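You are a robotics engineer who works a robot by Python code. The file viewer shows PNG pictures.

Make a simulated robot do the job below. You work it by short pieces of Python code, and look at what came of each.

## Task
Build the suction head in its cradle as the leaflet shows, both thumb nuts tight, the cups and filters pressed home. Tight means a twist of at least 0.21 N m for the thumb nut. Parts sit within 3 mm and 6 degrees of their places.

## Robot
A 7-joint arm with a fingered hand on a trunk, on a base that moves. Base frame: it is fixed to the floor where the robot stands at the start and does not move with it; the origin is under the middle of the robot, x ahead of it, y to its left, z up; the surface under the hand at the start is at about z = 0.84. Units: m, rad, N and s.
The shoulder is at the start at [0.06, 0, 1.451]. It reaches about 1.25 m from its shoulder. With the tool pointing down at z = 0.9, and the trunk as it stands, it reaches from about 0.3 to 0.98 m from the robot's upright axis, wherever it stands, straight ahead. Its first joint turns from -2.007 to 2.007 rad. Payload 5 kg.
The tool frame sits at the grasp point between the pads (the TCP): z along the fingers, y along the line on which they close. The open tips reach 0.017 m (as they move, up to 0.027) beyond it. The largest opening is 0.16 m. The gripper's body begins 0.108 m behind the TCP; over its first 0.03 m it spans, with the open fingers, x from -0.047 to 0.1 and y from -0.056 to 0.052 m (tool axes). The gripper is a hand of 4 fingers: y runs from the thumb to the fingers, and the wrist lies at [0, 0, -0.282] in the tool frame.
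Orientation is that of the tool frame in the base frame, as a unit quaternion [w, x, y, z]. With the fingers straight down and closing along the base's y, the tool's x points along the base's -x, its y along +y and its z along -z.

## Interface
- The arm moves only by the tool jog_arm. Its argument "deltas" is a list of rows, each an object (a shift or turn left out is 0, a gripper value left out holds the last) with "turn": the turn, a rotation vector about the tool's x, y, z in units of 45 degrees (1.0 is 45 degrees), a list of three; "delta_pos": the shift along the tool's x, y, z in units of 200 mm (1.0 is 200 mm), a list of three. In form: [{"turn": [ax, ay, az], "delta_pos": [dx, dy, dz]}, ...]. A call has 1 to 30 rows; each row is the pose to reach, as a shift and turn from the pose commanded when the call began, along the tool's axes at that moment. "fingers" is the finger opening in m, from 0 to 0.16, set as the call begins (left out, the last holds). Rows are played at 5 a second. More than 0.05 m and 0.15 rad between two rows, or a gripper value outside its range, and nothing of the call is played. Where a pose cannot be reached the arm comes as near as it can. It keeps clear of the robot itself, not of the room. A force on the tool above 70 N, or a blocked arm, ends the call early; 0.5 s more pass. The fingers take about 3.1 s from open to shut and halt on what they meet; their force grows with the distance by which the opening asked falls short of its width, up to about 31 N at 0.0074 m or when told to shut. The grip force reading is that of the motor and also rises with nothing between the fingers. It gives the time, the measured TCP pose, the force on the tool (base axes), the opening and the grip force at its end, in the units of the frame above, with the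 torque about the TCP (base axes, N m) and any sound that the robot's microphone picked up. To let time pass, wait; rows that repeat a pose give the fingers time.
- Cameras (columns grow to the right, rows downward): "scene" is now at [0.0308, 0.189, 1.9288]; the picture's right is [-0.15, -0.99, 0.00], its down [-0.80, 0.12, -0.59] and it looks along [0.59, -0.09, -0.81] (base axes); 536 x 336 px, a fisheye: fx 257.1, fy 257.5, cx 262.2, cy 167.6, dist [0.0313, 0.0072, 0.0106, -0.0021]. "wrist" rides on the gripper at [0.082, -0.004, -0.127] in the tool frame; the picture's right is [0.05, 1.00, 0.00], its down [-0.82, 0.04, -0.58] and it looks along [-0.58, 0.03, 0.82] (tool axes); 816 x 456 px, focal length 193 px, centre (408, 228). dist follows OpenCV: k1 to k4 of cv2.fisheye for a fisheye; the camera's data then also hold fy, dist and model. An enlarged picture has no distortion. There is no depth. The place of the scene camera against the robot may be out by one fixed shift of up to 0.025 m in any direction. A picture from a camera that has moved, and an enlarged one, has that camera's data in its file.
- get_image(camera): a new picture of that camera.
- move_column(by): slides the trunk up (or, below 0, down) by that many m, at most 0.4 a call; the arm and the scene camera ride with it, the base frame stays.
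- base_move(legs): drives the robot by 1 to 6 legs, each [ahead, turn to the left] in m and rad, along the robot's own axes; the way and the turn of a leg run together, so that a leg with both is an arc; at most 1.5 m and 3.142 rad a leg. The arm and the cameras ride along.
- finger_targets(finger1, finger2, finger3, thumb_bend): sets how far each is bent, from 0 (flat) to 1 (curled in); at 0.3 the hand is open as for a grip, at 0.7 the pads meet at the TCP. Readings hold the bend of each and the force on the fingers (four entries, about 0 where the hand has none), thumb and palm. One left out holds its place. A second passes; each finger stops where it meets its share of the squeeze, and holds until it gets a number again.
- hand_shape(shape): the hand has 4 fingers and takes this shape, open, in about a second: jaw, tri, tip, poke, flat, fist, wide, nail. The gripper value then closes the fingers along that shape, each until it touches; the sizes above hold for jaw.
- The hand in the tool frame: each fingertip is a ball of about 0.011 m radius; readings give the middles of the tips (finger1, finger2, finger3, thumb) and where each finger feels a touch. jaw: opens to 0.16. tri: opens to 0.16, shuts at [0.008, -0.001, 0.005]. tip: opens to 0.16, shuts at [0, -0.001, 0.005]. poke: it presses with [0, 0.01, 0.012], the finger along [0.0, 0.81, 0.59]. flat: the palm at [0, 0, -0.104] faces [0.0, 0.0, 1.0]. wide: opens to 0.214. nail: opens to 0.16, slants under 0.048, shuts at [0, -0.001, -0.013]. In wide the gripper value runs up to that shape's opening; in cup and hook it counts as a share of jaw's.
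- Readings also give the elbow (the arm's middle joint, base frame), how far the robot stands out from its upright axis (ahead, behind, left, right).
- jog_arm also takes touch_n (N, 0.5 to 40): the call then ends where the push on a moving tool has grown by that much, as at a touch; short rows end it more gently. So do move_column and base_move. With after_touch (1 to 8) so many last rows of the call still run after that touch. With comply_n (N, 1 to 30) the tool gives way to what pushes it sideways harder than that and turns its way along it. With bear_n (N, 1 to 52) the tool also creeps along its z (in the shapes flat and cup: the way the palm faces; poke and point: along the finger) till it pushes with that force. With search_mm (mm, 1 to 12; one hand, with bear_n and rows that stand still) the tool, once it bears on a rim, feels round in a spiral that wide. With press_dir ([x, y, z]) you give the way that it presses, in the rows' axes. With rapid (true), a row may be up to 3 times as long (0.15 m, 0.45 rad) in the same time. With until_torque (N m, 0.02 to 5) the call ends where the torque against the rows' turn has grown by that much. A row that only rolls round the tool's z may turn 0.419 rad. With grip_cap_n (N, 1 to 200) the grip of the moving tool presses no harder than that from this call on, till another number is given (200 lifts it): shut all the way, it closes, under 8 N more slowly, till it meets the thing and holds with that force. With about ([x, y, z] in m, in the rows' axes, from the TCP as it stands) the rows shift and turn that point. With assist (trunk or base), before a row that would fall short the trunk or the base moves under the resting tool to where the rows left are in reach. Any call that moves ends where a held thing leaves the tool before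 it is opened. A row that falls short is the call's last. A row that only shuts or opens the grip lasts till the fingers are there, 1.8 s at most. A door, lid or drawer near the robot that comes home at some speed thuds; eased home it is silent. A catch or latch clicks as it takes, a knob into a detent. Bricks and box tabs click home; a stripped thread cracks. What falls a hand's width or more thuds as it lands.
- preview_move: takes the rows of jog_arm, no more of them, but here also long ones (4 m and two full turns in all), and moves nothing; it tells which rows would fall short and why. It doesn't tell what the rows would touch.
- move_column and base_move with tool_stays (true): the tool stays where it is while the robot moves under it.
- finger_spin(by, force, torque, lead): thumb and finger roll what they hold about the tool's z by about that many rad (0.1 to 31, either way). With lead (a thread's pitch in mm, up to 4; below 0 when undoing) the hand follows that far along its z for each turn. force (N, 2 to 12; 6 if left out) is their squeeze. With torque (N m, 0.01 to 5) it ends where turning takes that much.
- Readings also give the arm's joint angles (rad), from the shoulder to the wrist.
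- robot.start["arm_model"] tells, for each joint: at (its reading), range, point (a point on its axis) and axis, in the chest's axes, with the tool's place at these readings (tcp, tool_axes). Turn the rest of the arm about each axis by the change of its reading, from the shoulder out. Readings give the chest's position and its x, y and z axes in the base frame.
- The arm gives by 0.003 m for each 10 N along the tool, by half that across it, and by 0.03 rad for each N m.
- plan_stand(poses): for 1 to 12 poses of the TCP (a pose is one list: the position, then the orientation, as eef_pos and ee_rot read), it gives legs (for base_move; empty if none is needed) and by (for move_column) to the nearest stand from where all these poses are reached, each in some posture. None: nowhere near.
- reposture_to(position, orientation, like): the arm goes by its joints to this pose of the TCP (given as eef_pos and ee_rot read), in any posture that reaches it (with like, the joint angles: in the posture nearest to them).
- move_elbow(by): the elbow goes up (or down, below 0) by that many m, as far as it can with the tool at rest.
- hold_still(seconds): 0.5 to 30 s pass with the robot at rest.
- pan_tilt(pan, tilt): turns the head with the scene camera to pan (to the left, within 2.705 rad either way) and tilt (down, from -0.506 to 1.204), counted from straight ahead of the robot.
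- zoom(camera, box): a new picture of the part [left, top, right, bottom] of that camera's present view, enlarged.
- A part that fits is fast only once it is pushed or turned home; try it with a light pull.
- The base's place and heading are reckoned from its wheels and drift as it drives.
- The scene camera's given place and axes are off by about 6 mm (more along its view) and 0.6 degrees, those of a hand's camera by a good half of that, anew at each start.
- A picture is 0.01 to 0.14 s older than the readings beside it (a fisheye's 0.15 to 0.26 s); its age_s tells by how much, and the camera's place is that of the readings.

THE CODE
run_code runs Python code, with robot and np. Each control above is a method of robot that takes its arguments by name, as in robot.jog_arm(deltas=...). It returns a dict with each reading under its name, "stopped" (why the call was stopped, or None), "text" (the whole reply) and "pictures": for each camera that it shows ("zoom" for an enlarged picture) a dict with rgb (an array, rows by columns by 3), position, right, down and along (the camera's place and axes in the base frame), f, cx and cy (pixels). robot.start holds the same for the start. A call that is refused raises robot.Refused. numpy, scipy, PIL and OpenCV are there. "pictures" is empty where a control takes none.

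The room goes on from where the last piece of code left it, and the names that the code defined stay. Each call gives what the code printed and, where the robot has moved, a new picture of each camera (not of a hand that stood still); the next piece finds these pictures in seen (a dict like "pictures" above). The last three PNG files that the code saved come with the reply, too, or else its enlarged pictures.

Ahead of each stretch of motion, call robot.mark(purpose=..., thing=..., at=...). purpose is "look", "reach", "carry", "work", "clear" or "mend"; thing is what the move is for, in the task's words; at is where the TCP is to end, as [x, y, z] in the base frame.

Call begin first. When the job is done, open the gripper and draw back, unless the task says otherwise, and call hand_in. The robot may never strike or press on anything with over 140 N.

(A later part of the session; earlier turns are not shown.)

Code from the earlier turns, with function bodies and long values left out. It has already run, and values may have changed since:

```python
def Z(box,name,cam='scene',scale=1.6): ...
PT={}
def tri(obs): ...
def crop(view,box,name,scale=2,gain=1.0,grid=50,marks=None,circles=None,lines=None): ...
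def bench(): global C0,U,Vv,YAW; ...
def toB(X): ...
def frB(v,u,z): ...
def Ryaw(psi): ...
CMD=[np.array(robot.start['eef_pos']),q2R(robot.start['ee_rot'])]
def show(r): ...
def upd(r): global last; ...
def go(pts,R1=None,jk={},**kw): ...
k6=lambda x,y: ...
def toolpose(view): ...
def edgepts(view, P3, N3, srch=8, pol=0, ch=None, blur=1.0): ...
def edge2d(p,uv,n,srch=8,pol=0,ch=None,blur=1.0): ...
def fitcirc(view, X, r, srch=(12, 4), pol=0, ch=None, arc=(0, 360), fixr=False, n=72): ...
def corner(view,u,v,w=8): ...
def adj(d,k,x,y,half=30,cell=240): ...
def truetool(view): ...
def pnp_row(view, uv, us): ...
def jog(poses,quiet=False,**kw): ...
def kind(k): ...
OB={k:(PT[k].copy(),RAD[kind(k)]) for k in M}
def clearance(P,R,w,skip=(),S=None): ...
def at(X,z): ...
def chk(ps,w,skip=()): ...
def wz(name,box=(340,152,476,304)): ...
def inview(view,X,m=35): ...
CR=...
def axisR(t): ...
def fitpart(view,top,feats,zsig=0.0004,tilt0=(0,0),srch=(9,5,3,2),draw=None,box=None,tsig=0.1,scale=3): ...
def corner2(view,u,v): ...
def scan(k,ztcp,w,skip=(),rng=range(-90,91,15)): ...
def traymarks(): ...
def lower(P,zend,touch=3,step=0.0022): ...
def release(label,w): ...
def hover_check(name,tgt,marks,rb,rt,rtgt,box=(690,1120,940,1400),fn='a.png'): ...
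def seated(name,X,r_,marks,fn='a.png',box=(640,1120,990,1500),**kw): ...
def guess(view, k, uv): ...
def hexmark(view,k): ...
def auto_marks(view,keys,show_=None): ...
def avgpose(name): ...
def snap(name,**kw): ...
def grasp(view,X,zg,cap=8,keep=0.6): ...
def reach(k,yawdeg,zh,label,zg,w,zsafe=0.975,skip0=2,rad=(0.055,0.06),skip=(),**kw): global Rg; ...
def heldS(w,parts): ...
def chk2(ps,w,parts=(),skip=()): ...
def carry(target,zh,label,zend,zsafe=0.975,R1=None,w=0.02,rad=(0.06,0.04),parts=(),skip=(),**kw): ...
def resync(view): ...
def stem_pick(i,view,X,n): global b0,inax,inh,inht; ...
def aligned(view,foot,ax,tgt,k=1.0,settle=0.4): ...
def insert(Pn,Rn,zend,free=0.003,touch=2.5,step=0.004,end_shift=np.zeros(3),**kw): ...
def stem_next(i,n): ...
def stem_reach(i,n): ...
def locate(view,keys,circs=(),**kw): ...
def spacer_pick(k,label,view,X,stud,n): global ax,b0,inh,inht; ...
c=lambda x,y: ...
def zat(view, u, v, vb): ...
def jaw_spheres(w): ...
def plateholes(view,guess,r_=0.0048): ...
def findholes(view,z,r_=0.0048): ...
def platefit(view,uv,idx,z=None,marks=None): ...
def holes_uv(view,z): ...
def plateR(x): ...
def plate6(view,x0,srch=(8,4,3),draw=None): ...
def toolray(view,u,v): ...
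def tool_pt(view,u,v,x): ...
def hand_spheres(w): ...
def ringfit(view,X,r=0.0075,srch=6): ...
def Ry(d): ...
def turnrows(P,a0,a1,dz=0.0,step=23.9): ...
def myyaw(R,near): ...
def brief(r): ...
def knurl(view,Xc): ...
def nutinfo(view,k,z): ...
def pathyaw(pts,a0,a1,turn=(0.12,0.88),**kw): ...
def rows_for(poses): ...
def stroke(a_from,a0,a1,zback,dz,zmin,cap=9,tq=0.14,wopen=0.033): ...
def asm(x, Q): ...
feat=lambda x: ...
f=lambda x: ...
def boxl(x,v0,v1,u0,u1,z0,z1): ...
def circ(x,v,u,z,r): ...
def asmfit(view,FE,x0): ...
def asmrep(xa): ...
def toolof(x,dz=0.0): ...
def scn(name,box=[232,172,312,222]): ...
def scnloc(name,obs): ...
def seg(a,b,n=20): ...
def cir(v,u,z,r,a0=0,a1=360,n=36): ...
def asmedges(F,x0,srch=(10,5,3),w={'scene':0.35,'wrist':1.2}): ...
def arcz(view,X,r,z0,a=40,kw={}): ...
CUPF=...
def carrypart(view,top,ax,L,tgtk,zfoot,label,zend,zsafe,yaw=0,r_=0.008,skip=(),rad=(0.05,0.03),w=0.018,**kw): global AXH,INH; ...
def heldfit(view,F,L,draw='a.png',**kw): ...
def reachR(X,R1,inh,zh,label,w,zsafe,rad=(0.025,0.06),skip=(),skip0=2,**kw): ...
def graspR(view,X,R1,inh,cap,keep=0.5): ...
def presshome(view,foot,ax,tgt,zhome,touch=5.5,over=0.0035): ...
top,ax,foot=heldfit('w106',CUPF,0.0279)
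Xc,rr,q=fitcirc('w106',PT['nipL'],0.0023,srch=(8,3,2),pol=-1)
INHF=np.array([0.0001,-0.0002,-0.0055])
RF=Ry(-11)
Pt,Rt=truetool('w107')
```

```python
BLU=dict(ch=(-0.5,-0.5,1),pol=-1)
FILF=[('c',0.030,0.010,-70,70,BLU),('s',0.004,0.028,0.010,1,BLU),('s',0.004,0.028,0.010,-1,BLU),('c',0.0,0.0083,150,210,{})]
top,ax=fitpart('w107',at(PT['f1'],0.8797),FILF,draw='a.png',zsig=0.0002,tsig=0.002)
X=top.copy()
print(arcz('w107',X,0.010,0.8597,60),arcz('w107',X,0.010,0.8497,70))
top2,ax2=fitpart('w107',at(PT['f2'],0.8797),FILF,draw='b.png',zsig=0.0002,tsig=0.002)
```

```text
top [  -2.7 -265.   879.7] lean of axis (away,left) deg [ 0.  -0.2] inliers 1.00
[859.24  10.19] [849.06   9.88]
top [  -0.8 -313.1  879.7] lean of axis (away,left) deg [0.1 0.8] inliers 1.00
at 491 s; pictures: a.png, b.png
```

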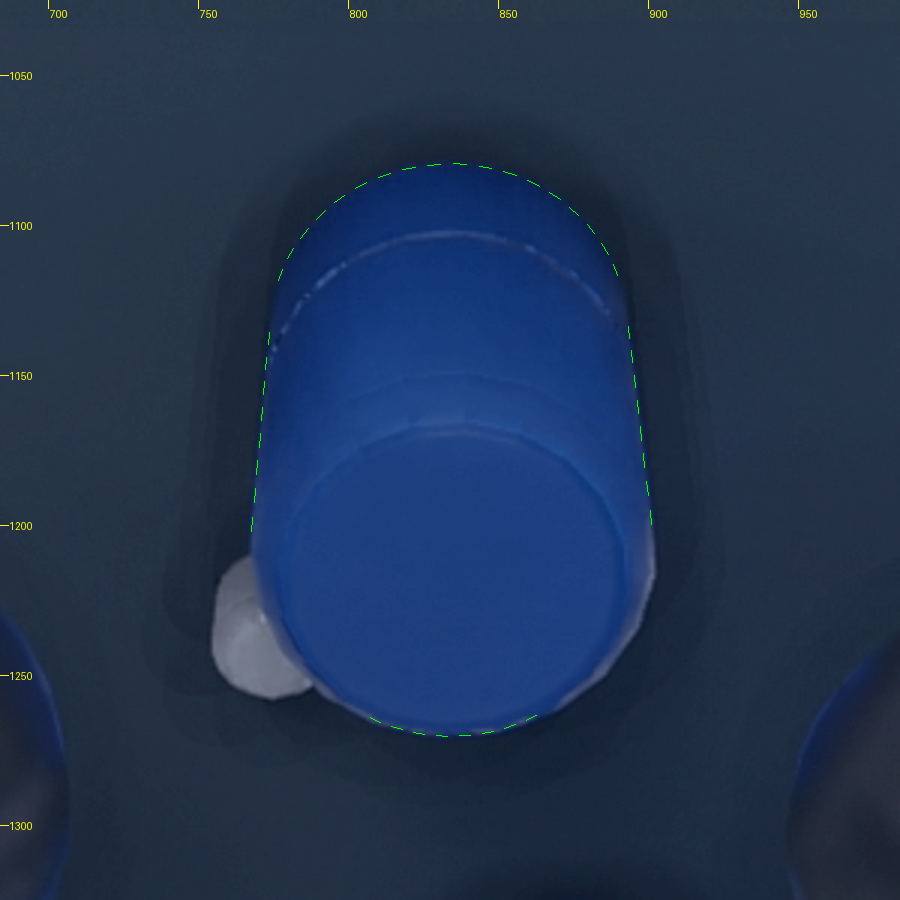

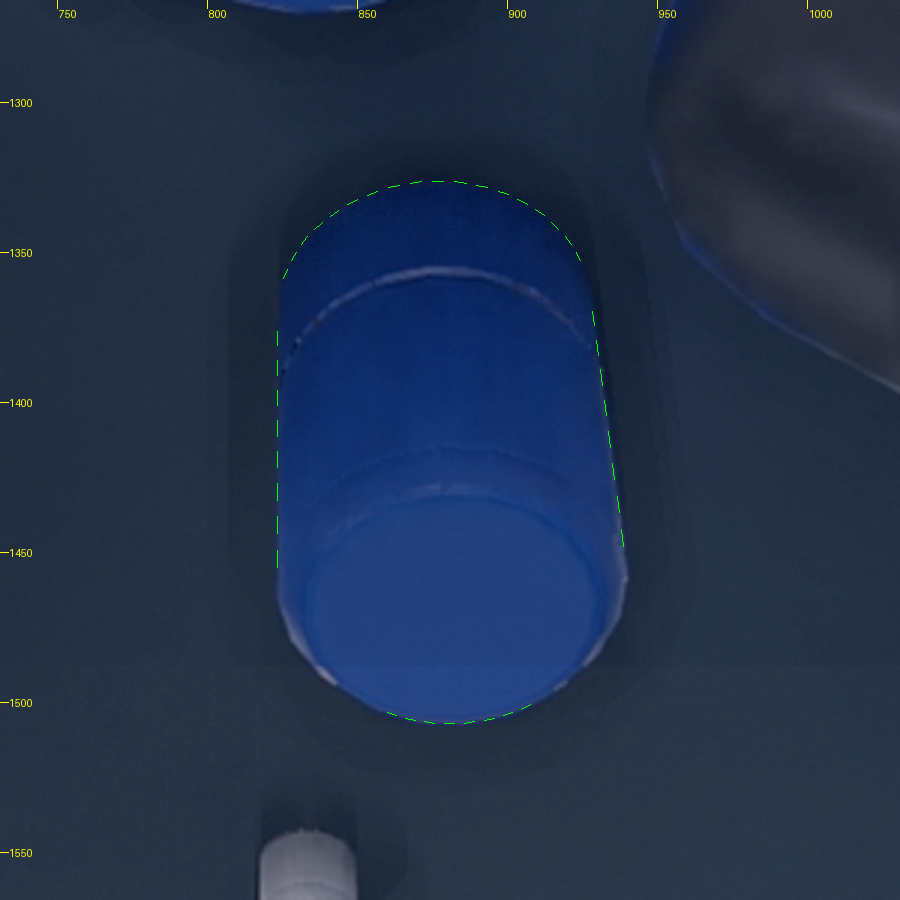

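```python
PT['f2']=at(top2,0.8797)
INHF=np.array([0.0001,-0.0003,-0.0058])
r=graspR('w107',X,RF,INHF,10,keep=0.7)
OB.pop('f1')
snap('w108'); locate('w108',CR)
Pt,Rt=truetool('w108'); INH,AXH=Rt.T@(X-Pt),Rt.T@np.array([0,0,1.])
FILH=[('c',0.030,0.010,-70,70,BLU),('s',0.021,0.029,0.010,1,BLU),('s',0.021,0.029,0.010,-1,BLU),('c',0.0,0.0083,150,210,{}),('c',0.003,0.010,112,132,BLU),('c',0.003,0.010,228,248,BLU)]
top,ax,foot=heldfit('w108',FILH,0.030)
```

```text
grasp at [  -2.3 -266.3  875.5]
t 493.6 stop None | B [  -2.3 -266.3  873.4] cmd [  -2.3 -266.3  875.5] rot err [0.  0.  3.9] | F [0.7, 0.0, 1.0] T [-0.03, -0.01, 0.03] w 0.0166 gf 10.0 [0.0, 8.5, 0.0, 0.0, 8.4, 0.1]
    mean force: [0.04, -0.03, 0.18]
    touch: [-, [-0.0002, 0.0094, 0.0057], -, [0.0004, -0.0087, 0.004]]
    joints allow a turn about the tool's z of: [4.887, -5.061]
    stops so far: 1, the hardest at 85 N
w108 marks {'C_nr': 0.3, 'C_fr': 0.2, 'R_nl': 0.2, 'R_fl': 0.2, 'R_nr': 0.6, 'R_fr': 24.4} | tool-cmd [-1.1  1.4 -2.3] [ 1.2 -0.3  3. ]
top [  -2.4 -265.1  879.7] lean of axis (away,left) deg [ 1.9 -0.2] inliers 0.85
foot [  -3.4 -265.   849.7] tool [  -3.5 -264.9  873.2] inh [-0.1  1.1 -6.5]
at 494 s; pictures: scene, wrist, a.png
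```

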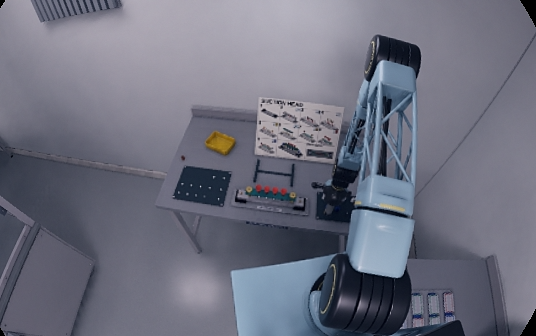

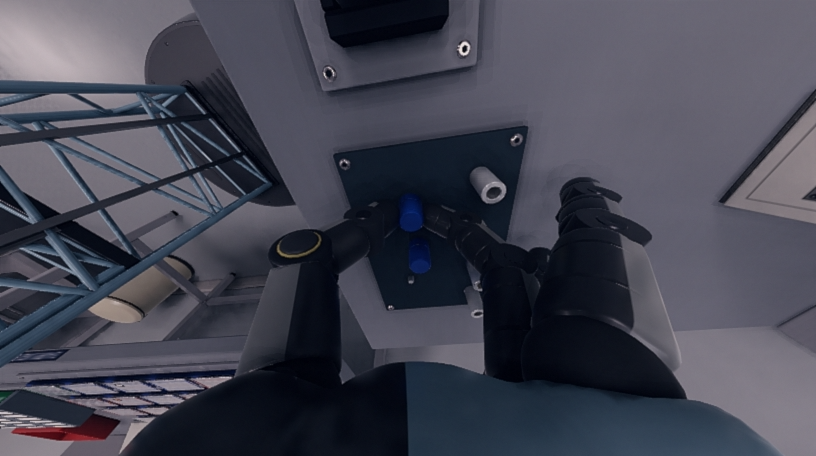

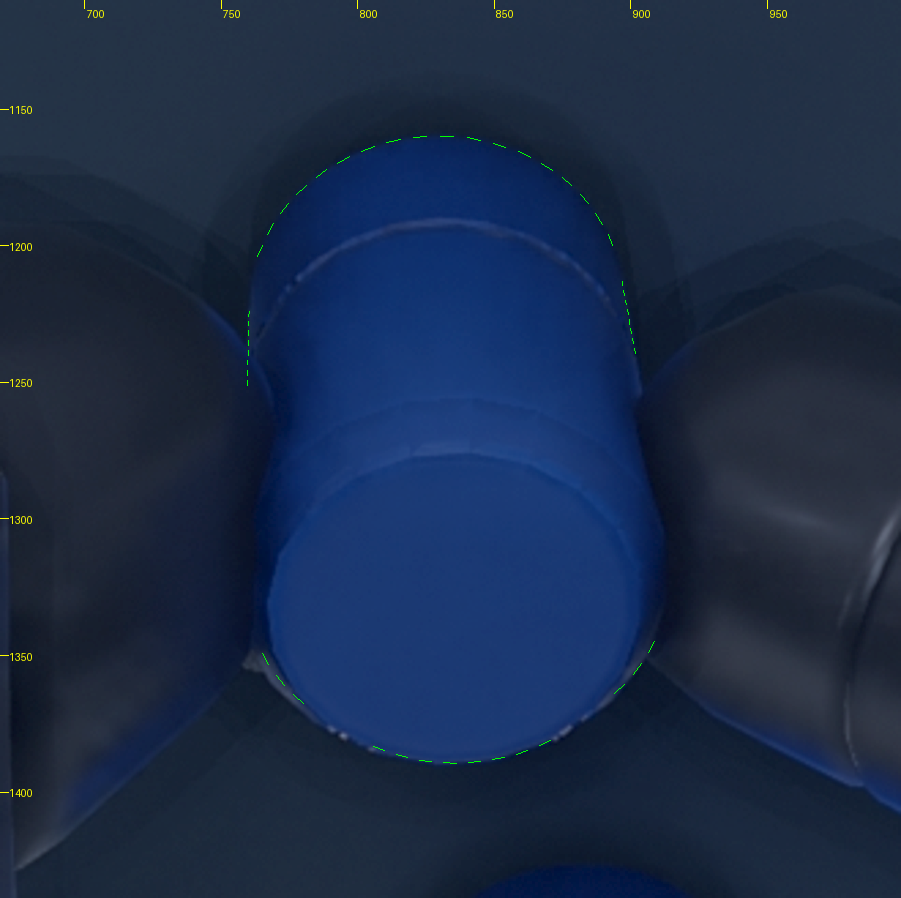

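```python
FILH=[('c',0.030,0.010,-70,70,BLU),('s',0.021,0.029,0.010,1,BLU),('s',0.021,0.029,0.010,-1,BLU),('c',0.0,0.0083,-180,180,{})]
top,ax,foot=heldfit('w108',FILH,0.030,draw='b.png')
r=carrypart('w108',top,ax,0.030,'nipR',0.9015,'filter 1',0.909,0.945,r_=0.010,skip=('nipR','peg8'),slow0=0.006,rad=(0.04,0.018))
snap('w109'); locate('w109',CR)
top,ax,foot=heldfit('w109',FILH,0.030)
crop('w109',(550,850,1150,1600),'c.png',1.3,1.6,grid=50,circles=[(PT['nipR'],0.003),(at(PT['nipR'],0.8852),0.004),(at(PT['studR'],0.9366),0.0075)],lines=boxl(np.array([-1.1,-0.1,0,0,0,0]),-19.5,20.5,-149.5,-100,885.2,885.2))
```

```text
top [  -2.6 -264.   881.2] lean of axis (away,left) deg [1.3 0.9] inliers 0.81
foot [  -3.3 -264.5  851.2] tool [  -3.5 -264.9  873.2] inh [ 1.   0.7 -8. ]
9 rows, clearance (np.float64(11.6), 'plate', 7.0)
t 495.9 stop None | B [  -0.4 -134.7  921.5] cmd [  -1.5 -135.5  923.5] rot err [ 4.9 -3.6 -0.5] | F [0.8, -0.4, -0.1] T [0.0, 0.0, 0.01] w 0.0165 gf 9.8 [0.0, 8.4, 0.0, 0.0, 8.4, 0.0]
    touch: [-, [0.0004, 0.0104, 0.0063], -, [-0.0005, -0.0096, 0.0034]]
    joints allow a turn about the tool's z of: [4.538, -4.887]
    stops so far: 1, the hardest at 85 N
w109 marks {'lab_nr': 0.2, 'lab_fr': 0.3, 'C_nr': 13.4, 'C_fr': 8.0, 'R_nl': 9.4, 'R_fl': 12.9, 'R_nr': 0.3, 'R_fr': 0.1} | tool-cmd [ 0.3  2.1 -2. ] [ 4.7 -2.8  0.2]
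top [  -0.6 -131.9  930.3] lean of axis (away,left) deg [0.1 0.8] inliers 0.67
foot [  -0.6 -132.3  900.3] tool [  -1.2 -133.5  921.5] inh [ 1.8  0.8 -8.7]
at 496 s; pictures: scene, wrist, b.png, a.png, c.png
```

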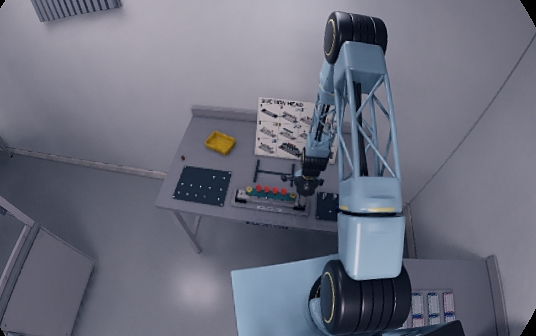

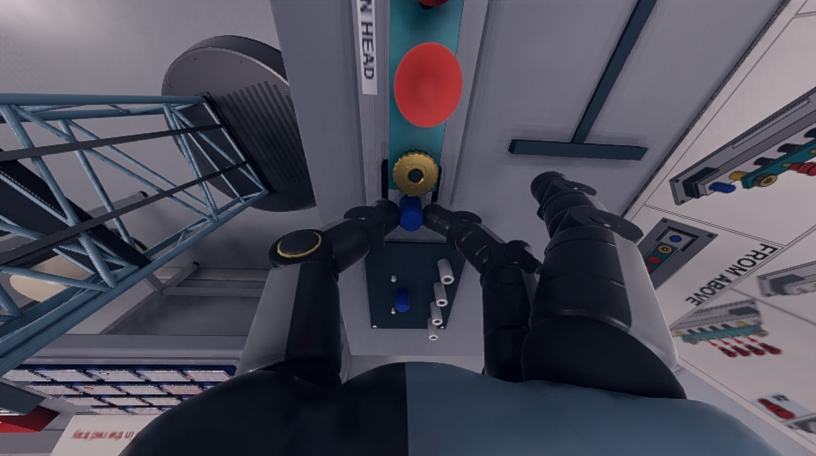

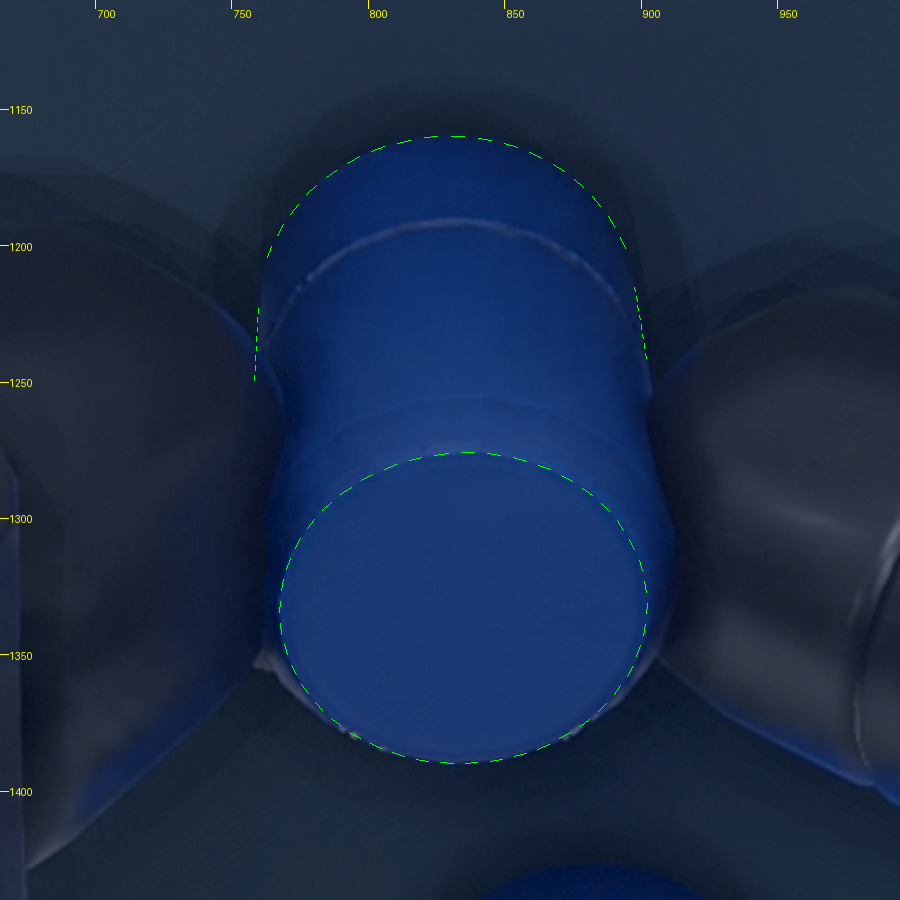

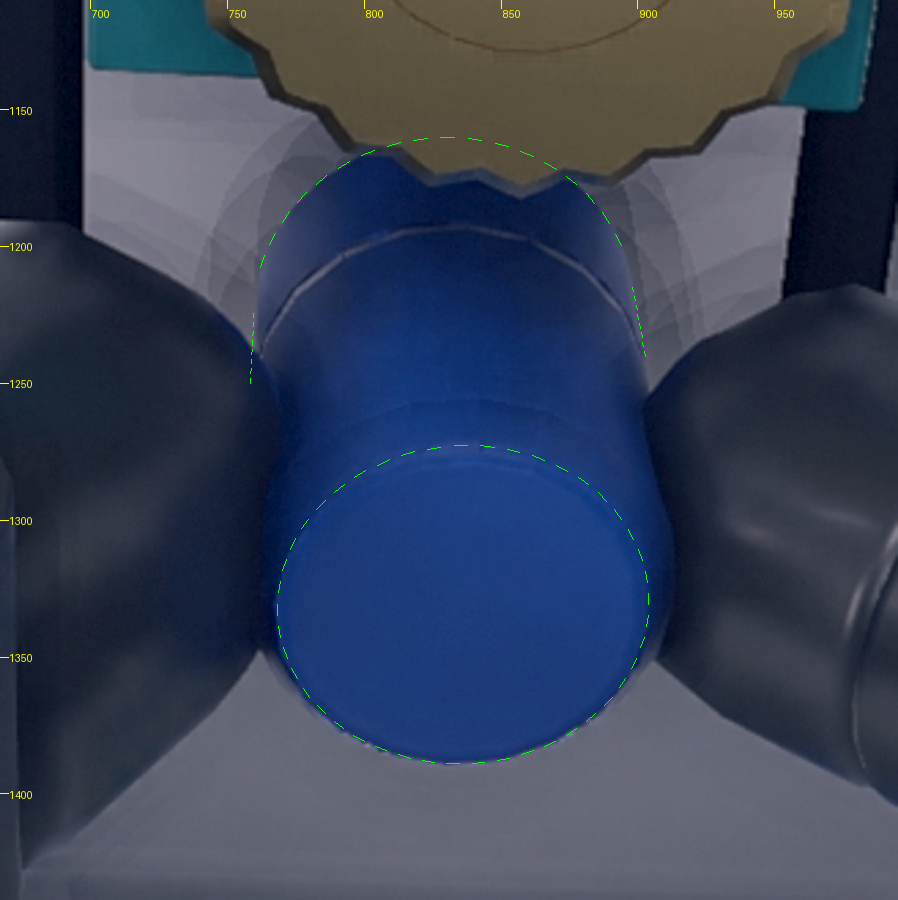

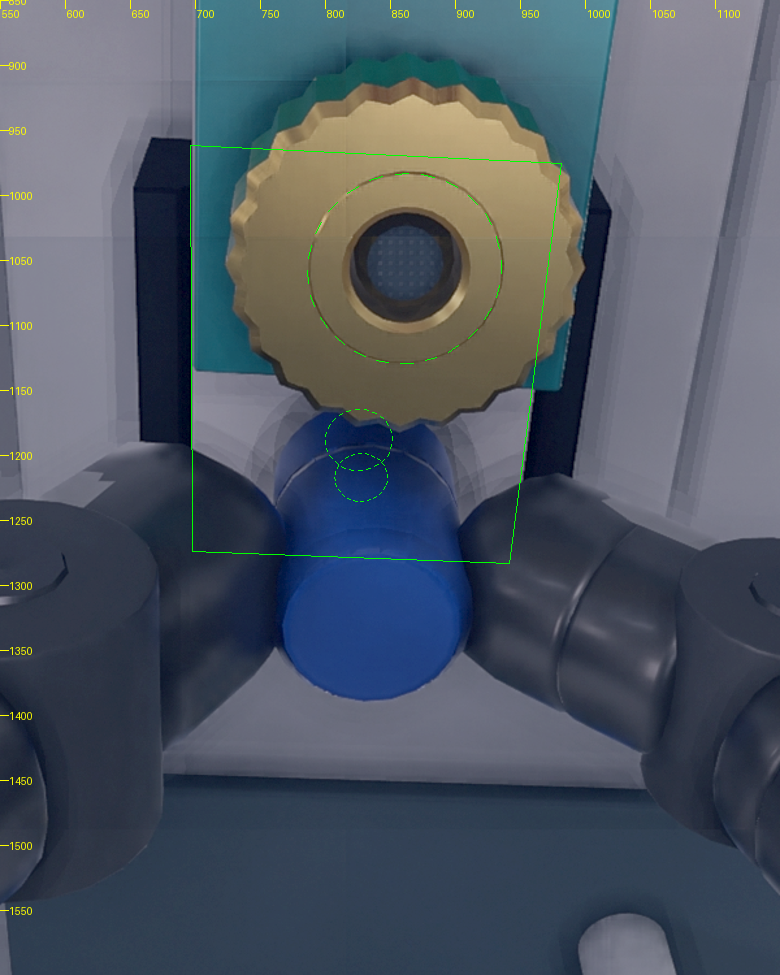

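```python
FILH=[('c',0.030,0.010,-70,70,BLU),('s',0.021,0.029,0.010,1,BLU),('s',0.021,0.029,0.010,-1,BLU),('c',0.0,0.0084,150,210,{}),('c',0.0,0.0084,60,120,{}),('c',0.0,0.0084,240,300,{})]
t8,a8=fitpart('w108',frB(-2.6,-265,879.8),FILH,zsig=0.00005,tsig=0.2,srch=(5,3,2))
Pt,Rt=truetool('w108'); INH,AXH=Rt.T@(t8-Pt),Rt.T@a8; print(INH*1000)
Pt,Rt=truetool('w109'); top=Pt+Rt@INH; ax=Rt@AXH; foot=top-ax*0.030; print(toB(top),toB(foot),np.degrees([ax@Vv,ax@U]))
r=presshome('w109',foot,ax,PT['nipR'],0.8852,touch=5.5,over=0.003)
snap('w110'); locate('w110',CR); Pt,Rt=truetool('w110'); print(toB(Pt),toB(Pt+Rt@(INH-AXH*0.03)))
crop('w110',(650,1050,1000,1450),'a.png',2.4,1.6,grid=50)
Z([285,185,315,215],'c.png',scale=1.6)
```

```text
top [  -2.7 -264.9  879.8] lean of axis (away,left) deg [1.2 0.2] inliers 0.83
[ 0.0997  0.7488 -6.5852]
[  -0.6 -133.6  928.1] [  -0.6 -133.1  898.1] [-0.0477 -0.9653]
[  -1.6 -135.3  923.5]
t 498.0 stop None | B [  -1.6 -135.7  907.6] cmd [  -1.6 -135.3  907.6] rot err [ 6.8 -7.2  2.1] | F [0.2, 0.7, 3.4] T [-0.02, -0.02, 0.01] w 0.0151 gf 10.4 [0.0, 8.4, 0.0, 0.1, 8.2, 0.0]
    touch: [-, [-0.0002, 0.0093, 0.005], -, [-0.0002, -0.0091, 0.0029]]
    joints allow a turn about the tool's z of: [4.538, -4.887]
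    heard: snap
    stops so far: 1, the hardest at 85 N
w110 marks {'lab_nr': 0.2, 'lab_fr': 0.3, 'C_nr': 18.5, 'C_fr': 25.8, 'R_nl': 16.3, 'R_fl': 4.2, 'R_nr': 0.3, 'R_fr': 0.1} | tool-cmd [0.5 1.2 0.2] [ 5.1 -6.6  0.5]
[  -1.1 -134.1  907.8] [  -0.4 -134.1  884.4]
at 498 s; pictures: scene, wrist, a.png, c.png
```

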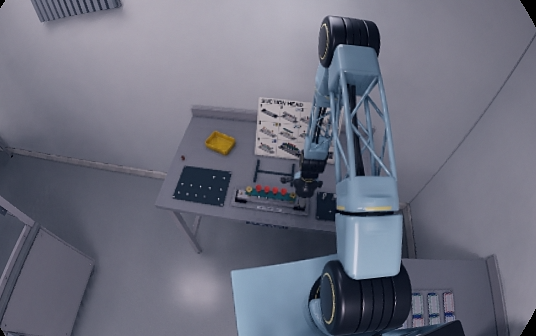

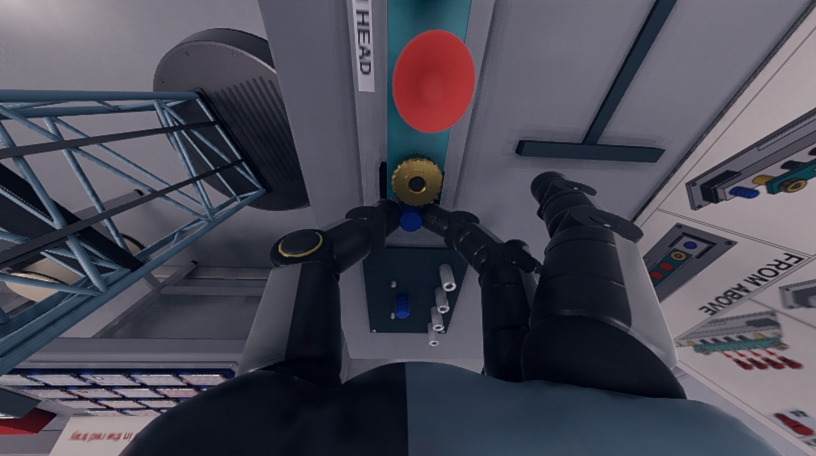

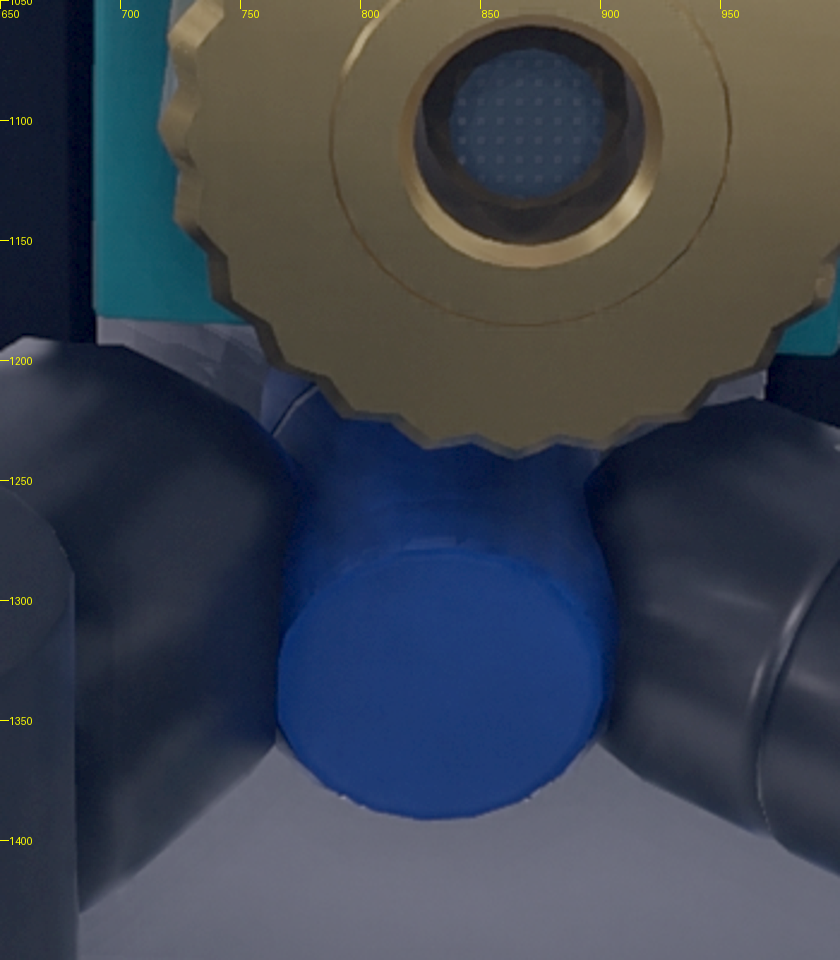

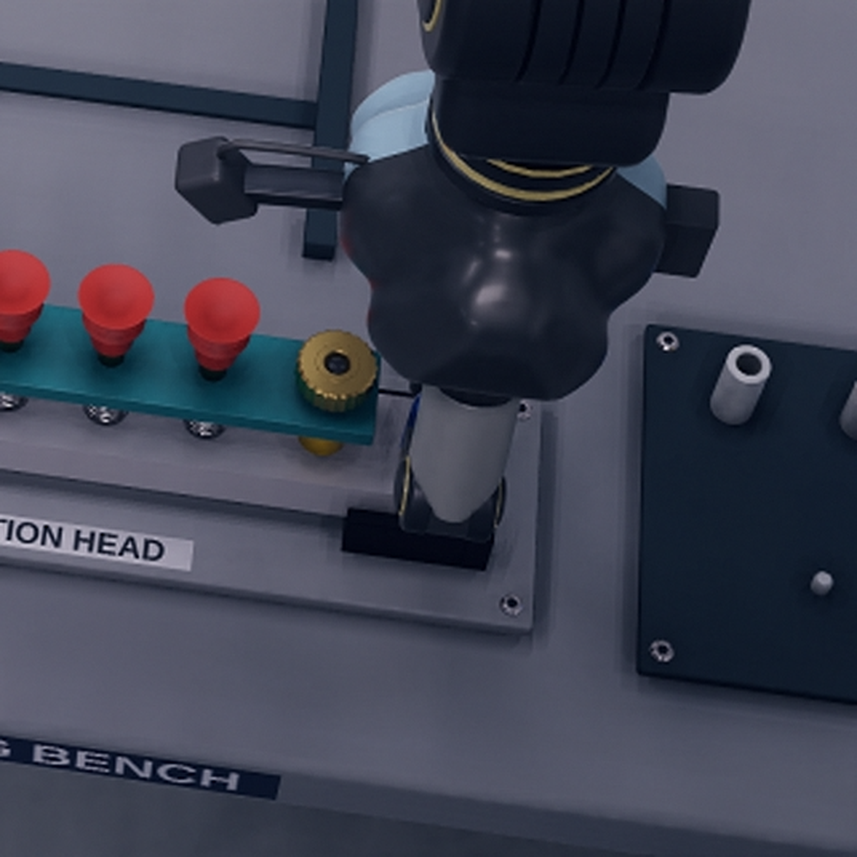

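```python
OB['filR']=(at(PT['nipR'],0.9152),0.0102)
release('filter 1',0.031)
r=reachR(PT['f2'],RF,INHF,0.906,'filter 2',0.031,0.955,rad=(0.02,0.04),skip0=2,turn=(0.3,0.9))
snap('w111'); locate('w111',CR); Pt,Rt=truetool('w111'); print(toB(Pt), toB(CMD[0]))
X,ax=fitpart('w111',PT['f2'],FILF,draw='a.png',zsig=0.0002,tsig=0.002)
Z([280,180,320,215],'c.png',scale=1.6)
```

```text
10 rows, clearance (np.float64(14.6), 'f2', 7)
t 502.2 stop None | B [   0.2 -314.6  903.4] cmd [  -0.9 -314.3  906. ] rot err [ 1.  -1.7  1.1] | F [-0.3, -0.7, 0.7] T [0.01, 0.0, -0.01] w 0.0299 gf 0.1 [0.0, 0.0, 0.0, 0.0, 0.0, 0.1]
    joints allow a turn about the tool's z of: [5.76, -5.76]
    stops so far: 1, the hardest at 85 N
w111 marks {'R_nl': 0.1, 'R_fl': 0.1, 'R_nr': 0.2, 'R_fr': 17.6} | tool-cmd [ 0.7  0.4 -2.6] [ 1.2 -1.6  0.5]
[  -0.3 -313.9  903.4] [  -0.9 -314.3  906. ]
top [  -0.9 -313.4  879.7] lean of axis (away,left) deg [ 0.  -0.3] inliers 1.00
at 502 s; pictures: scene, wrist, a.png, c.png
```

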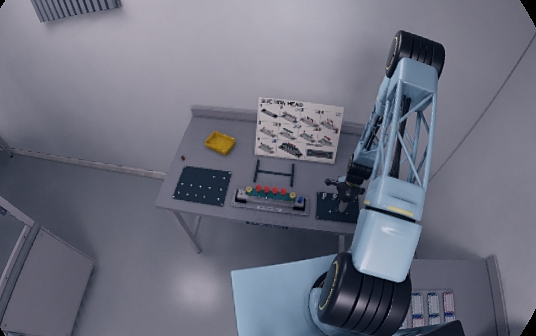

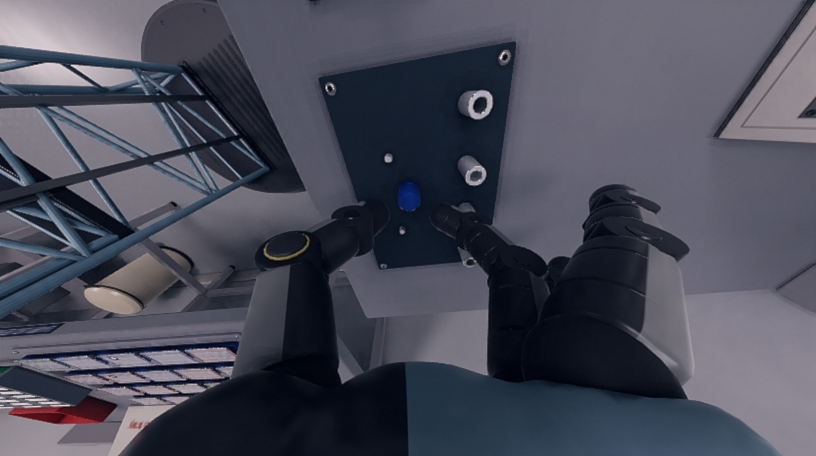

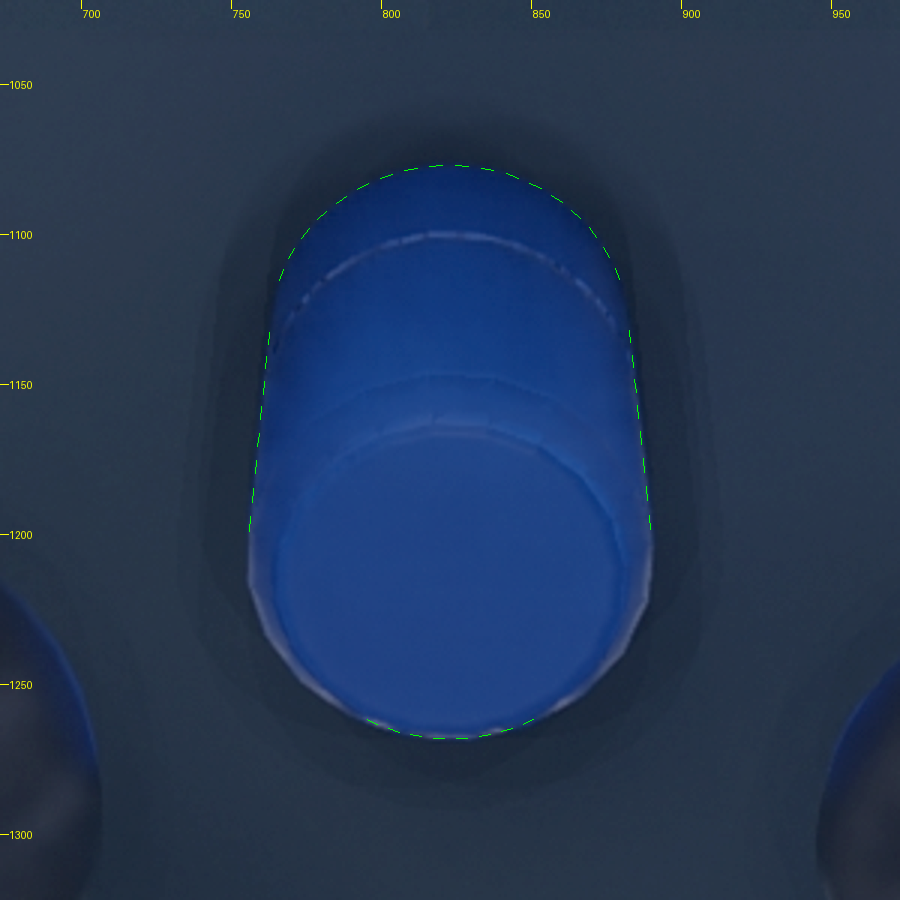

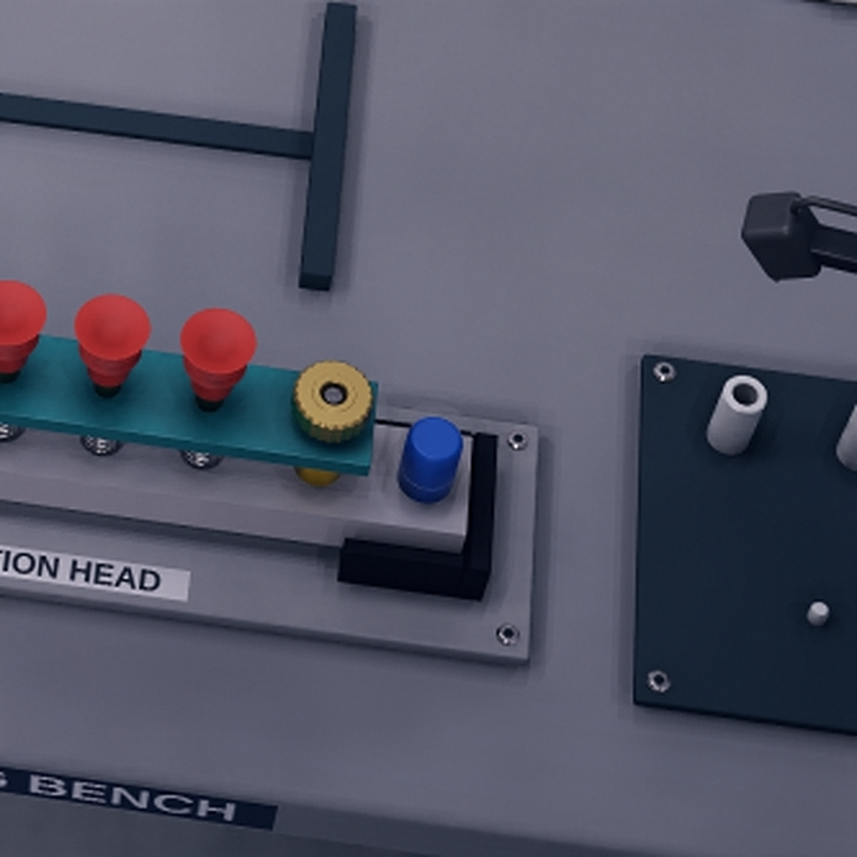

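```python
r=graspR('w111',X,RF,INHF,10,keep=0.8)
OB.pop('f2')
snap('w112'); locate('w112',['R_nl','R_fl','R_nr'])
Pt,Rt=truetool('w112'); print(toB(Pt))
top,ax=fitpart('w112',at(X,0.8798),FILH,zsig=0.00005,tsig=0.2,srch=(9,5,3,2),draw='a.png')
print(Rt.T@(top-Pt)*1000)
```

```text
grasp at [  -1.3 -314.1  876. ]
t 505.0 stop None | B [  -0.5 -314.5  874.5] cmd [  -1.3 -314.1  876. ] rot err [ 1.  -1.7  1.1] | F [-1.0, 0.0, 0.8] T [-0.02, -0.01, 0.02] w 0.0156 gf 9.8 [0.1, 9.3, 0.0, 0.0, 9.4, 0.0]
    mean force: [-0.13, 0.15, 0.27]
    touch: [-, [0.0004, 0.0084, 0.0056], -, [-0.0013, -0.0101, 0.0046]]
    joints allow a turn about the tool's z of: [4.712, -4.712]
    stops so far: 1, the hardest at 85 N
w112 marks {'R_nl': 0.1, 'R_fl': 0.1, 'R_nr': 0.2} | tool-cmd [-0.   0.9 -2.3] [ 1.  -1.3  0.8]
[  -1.3 -313.2  873.7]
top [  -1.6 -313.5  879.8] lean of axis (away,left) deg [ 0.3 -0. ] inliers 0.81
[-0.3691 -0.2457 -6.0898]
at 505 s; pictures: scene, wrist, a.png
```

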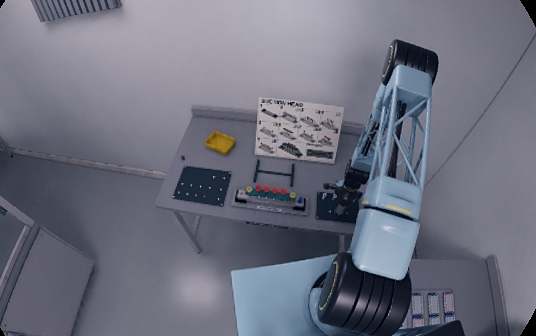

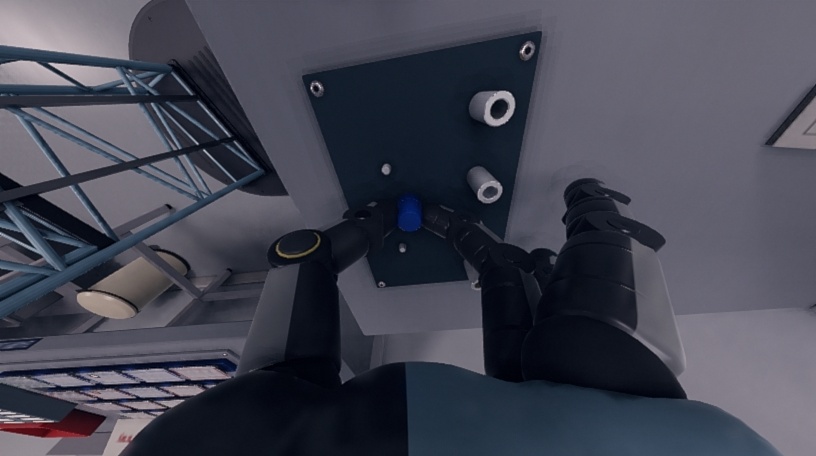

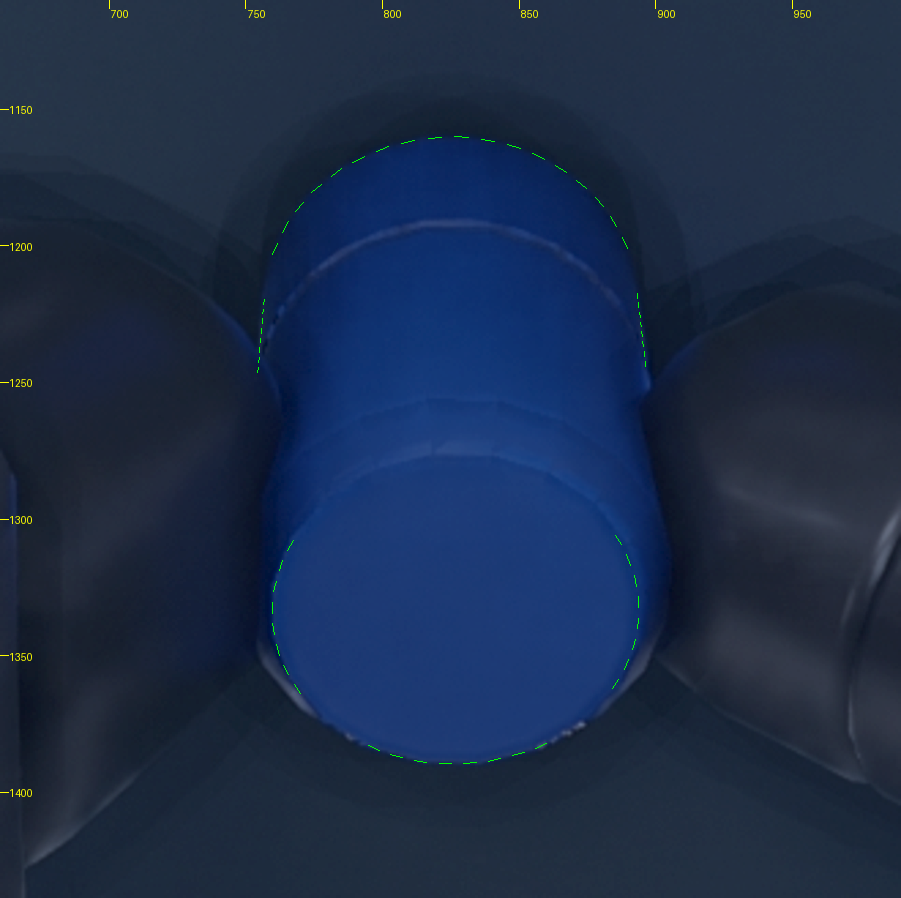

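```python
r=carrypart('w112',top,ax,0.030,'nipL',0.9005,'filter 2',0.909,1.012,r_=0.010,skip=('nipL','peg8'),slow0=0.005,rad=(0.09,0.04))
snap('w113'); locate('w113',CR)
Pt,Rt=truetool('w113'); t0=Pt+Rt@INH; a0=Rt@AXH; print(toB(t0),toB(t0-a0*0.03))
top,ax=fitpart('w113',t0,FILH,tilt0=np.cross([0,0,1.],a0)[:2],zsig=0.00005,tsig=0.2,srch=(6,4,3,2),draw='a.png'); foot=top-ax*0.03; print(toB(foot))
crop('w113',(550,950,1150,1650),'c.png',1.3,1.6,grid=50,circles=[(PT['nipL'],0.003),(at(PT['nipL'],0.8852),0.004),(at(PT['studL'],0.9366),0.0075)],lines=boxl(np.array([-0.5,0,0,0,0,0]),-19.5,20.5,115,150.5,885.2,885.2))
```

```text
20 rows, clearance (np.float64(8.9), 'plate', 18.0)
t 509.5 stop None | B [  1.5 135.4 922.6] cmd [ -0.1 133.8 924.4] rot err [ 0.9 -2.1 -5. ] | F [0.2, 0.6, 0.5] T [-0.03, -0.01, -0.01] w 0.0156 gf 9.4 [0.0, 8.9, 0.0, 0.0, 8.9, 0.1]
    touch: [-, [0.001, 0.0103, 0.0058], -, [-0.0008, -0.0098, 0.0047]]
    joints allow a turn about the tool's z of: [3.491, -4.712]
    stops so far: 1, the hardest at 85 N
w113 marks {'lab_nl': 27.5, 'lab_fl': 15.9, 'lab_nr': 0.4, 'lab_fr': 0.1, 'C_nr': 0.1, 'C_fr': 0.2, 'C_nl': 0.5, 'C_fl': 0.2, 'R_nl': 0.2, 'R_fl': 0.1, 'L_nr': 0.3} | tool-cmd [ 0.8  0.9 -0.8] [ 0.1 -2.3 -3.6]
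[  0.4 134.3 929.7] [  0.4 134.3 899.7]
top [  0.5 134.2 929.7] lean of axis (away,left) deg [ 0.1 -0. ] inliers 0.78
[  0.5 134.3 899.7]
at 509 s; pictures: scene, wrist, a.png, c.png
```

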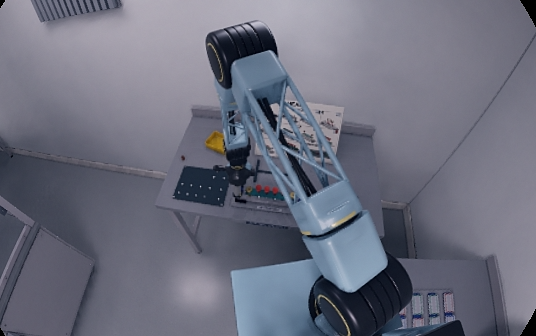

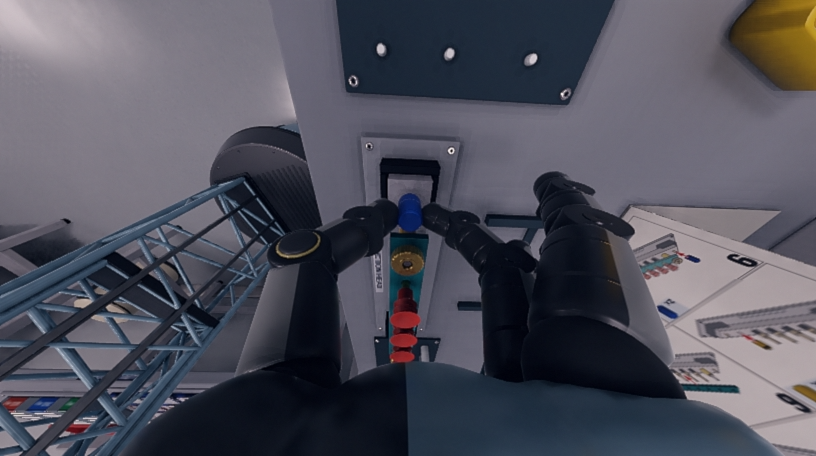

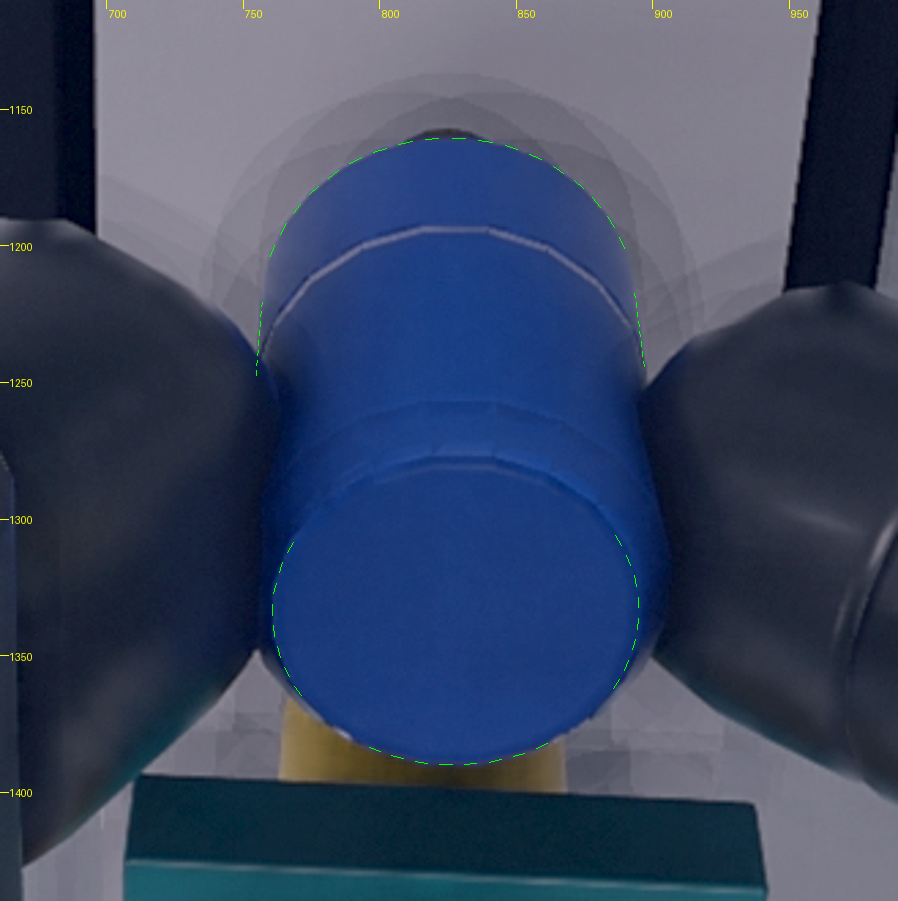

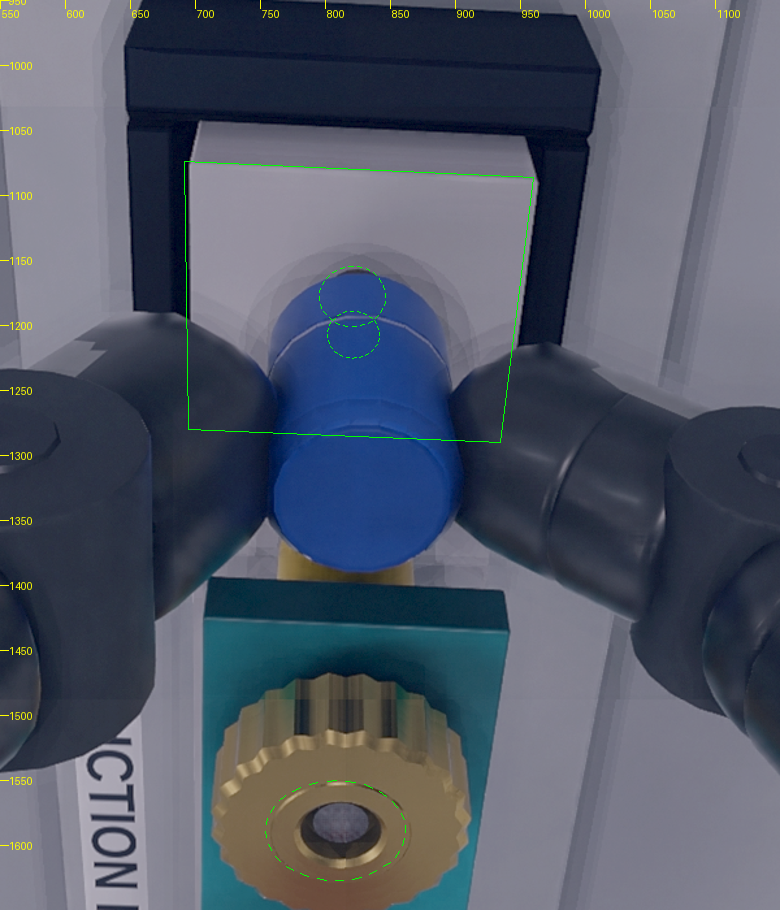

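```python
r=presshome('w113',foot,ax,PT['nipL']+Vv*0.0005-U*0.0002,0.8852,touch=5.5,over=0.003)
snap('w114'); locate('w114',CR); Pt,Rt=truetool('w114'); print(toB(Pt),toB(Pt+Rt@(INH-AXH*0.03)))
crop('w114',(650,1050,1000,1450),'a.png',2.4,1.6,grid=50,circles=[(at(PT['nipL']+Vv*0.0005,0.8852),0.01)])
```

```text
[  0.  133.8 924.4]
t 512.5 stop stopped in row 11: the force on the tool changed by as much as was asked; the commanded pose now lies on the row's line, as far along as the tool got | B [  1.7 134.  907.6] cmd [  0.  133.8 907.6] rot err [ 0.3 -2.4 -5. ] | F [-0.3, -2.1, 1.1] T [-0.02, -0.09, -0.02] w 0.0135 gf 10.0 [0.0, 8.2, 0.1, 0.0, 7.7, 0.0]
    touch: [-, [0.0001, 0.0095, 0.0039], -, [-0.0001, -0.0102, 0.0028]]
    joints allow a turn about the tool's z of: [3.491, -4.712]
    heard: snap
    stops so far: 1, the hardest at 85 N
    stopped in row 11: the force on the tool changed by as much as was asked; the commanded pose now lies on the row's line, as far along as the tool got
w114 marks {'lab_nl': 15.3, 'lab_fl': 33.7, 'lab_nr': 0.2, 'lab_fr': 0.1, 'C_nr': 0.1, 'C_fr': 2.1, 'C_nl': 1.0, 'C_fl': 0.1, 'R_nl': 0.1, 'R_fl': 0.2, 'L_nr': 0.3} | tool-cmd [1.1 0.7 0.2] [ 1.5 -3.  -3.7]
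[  1.1 134.5 907.8] [  0.9 134.1 883.9]
at 513 s; pictures: scene, wrist, a.png
```

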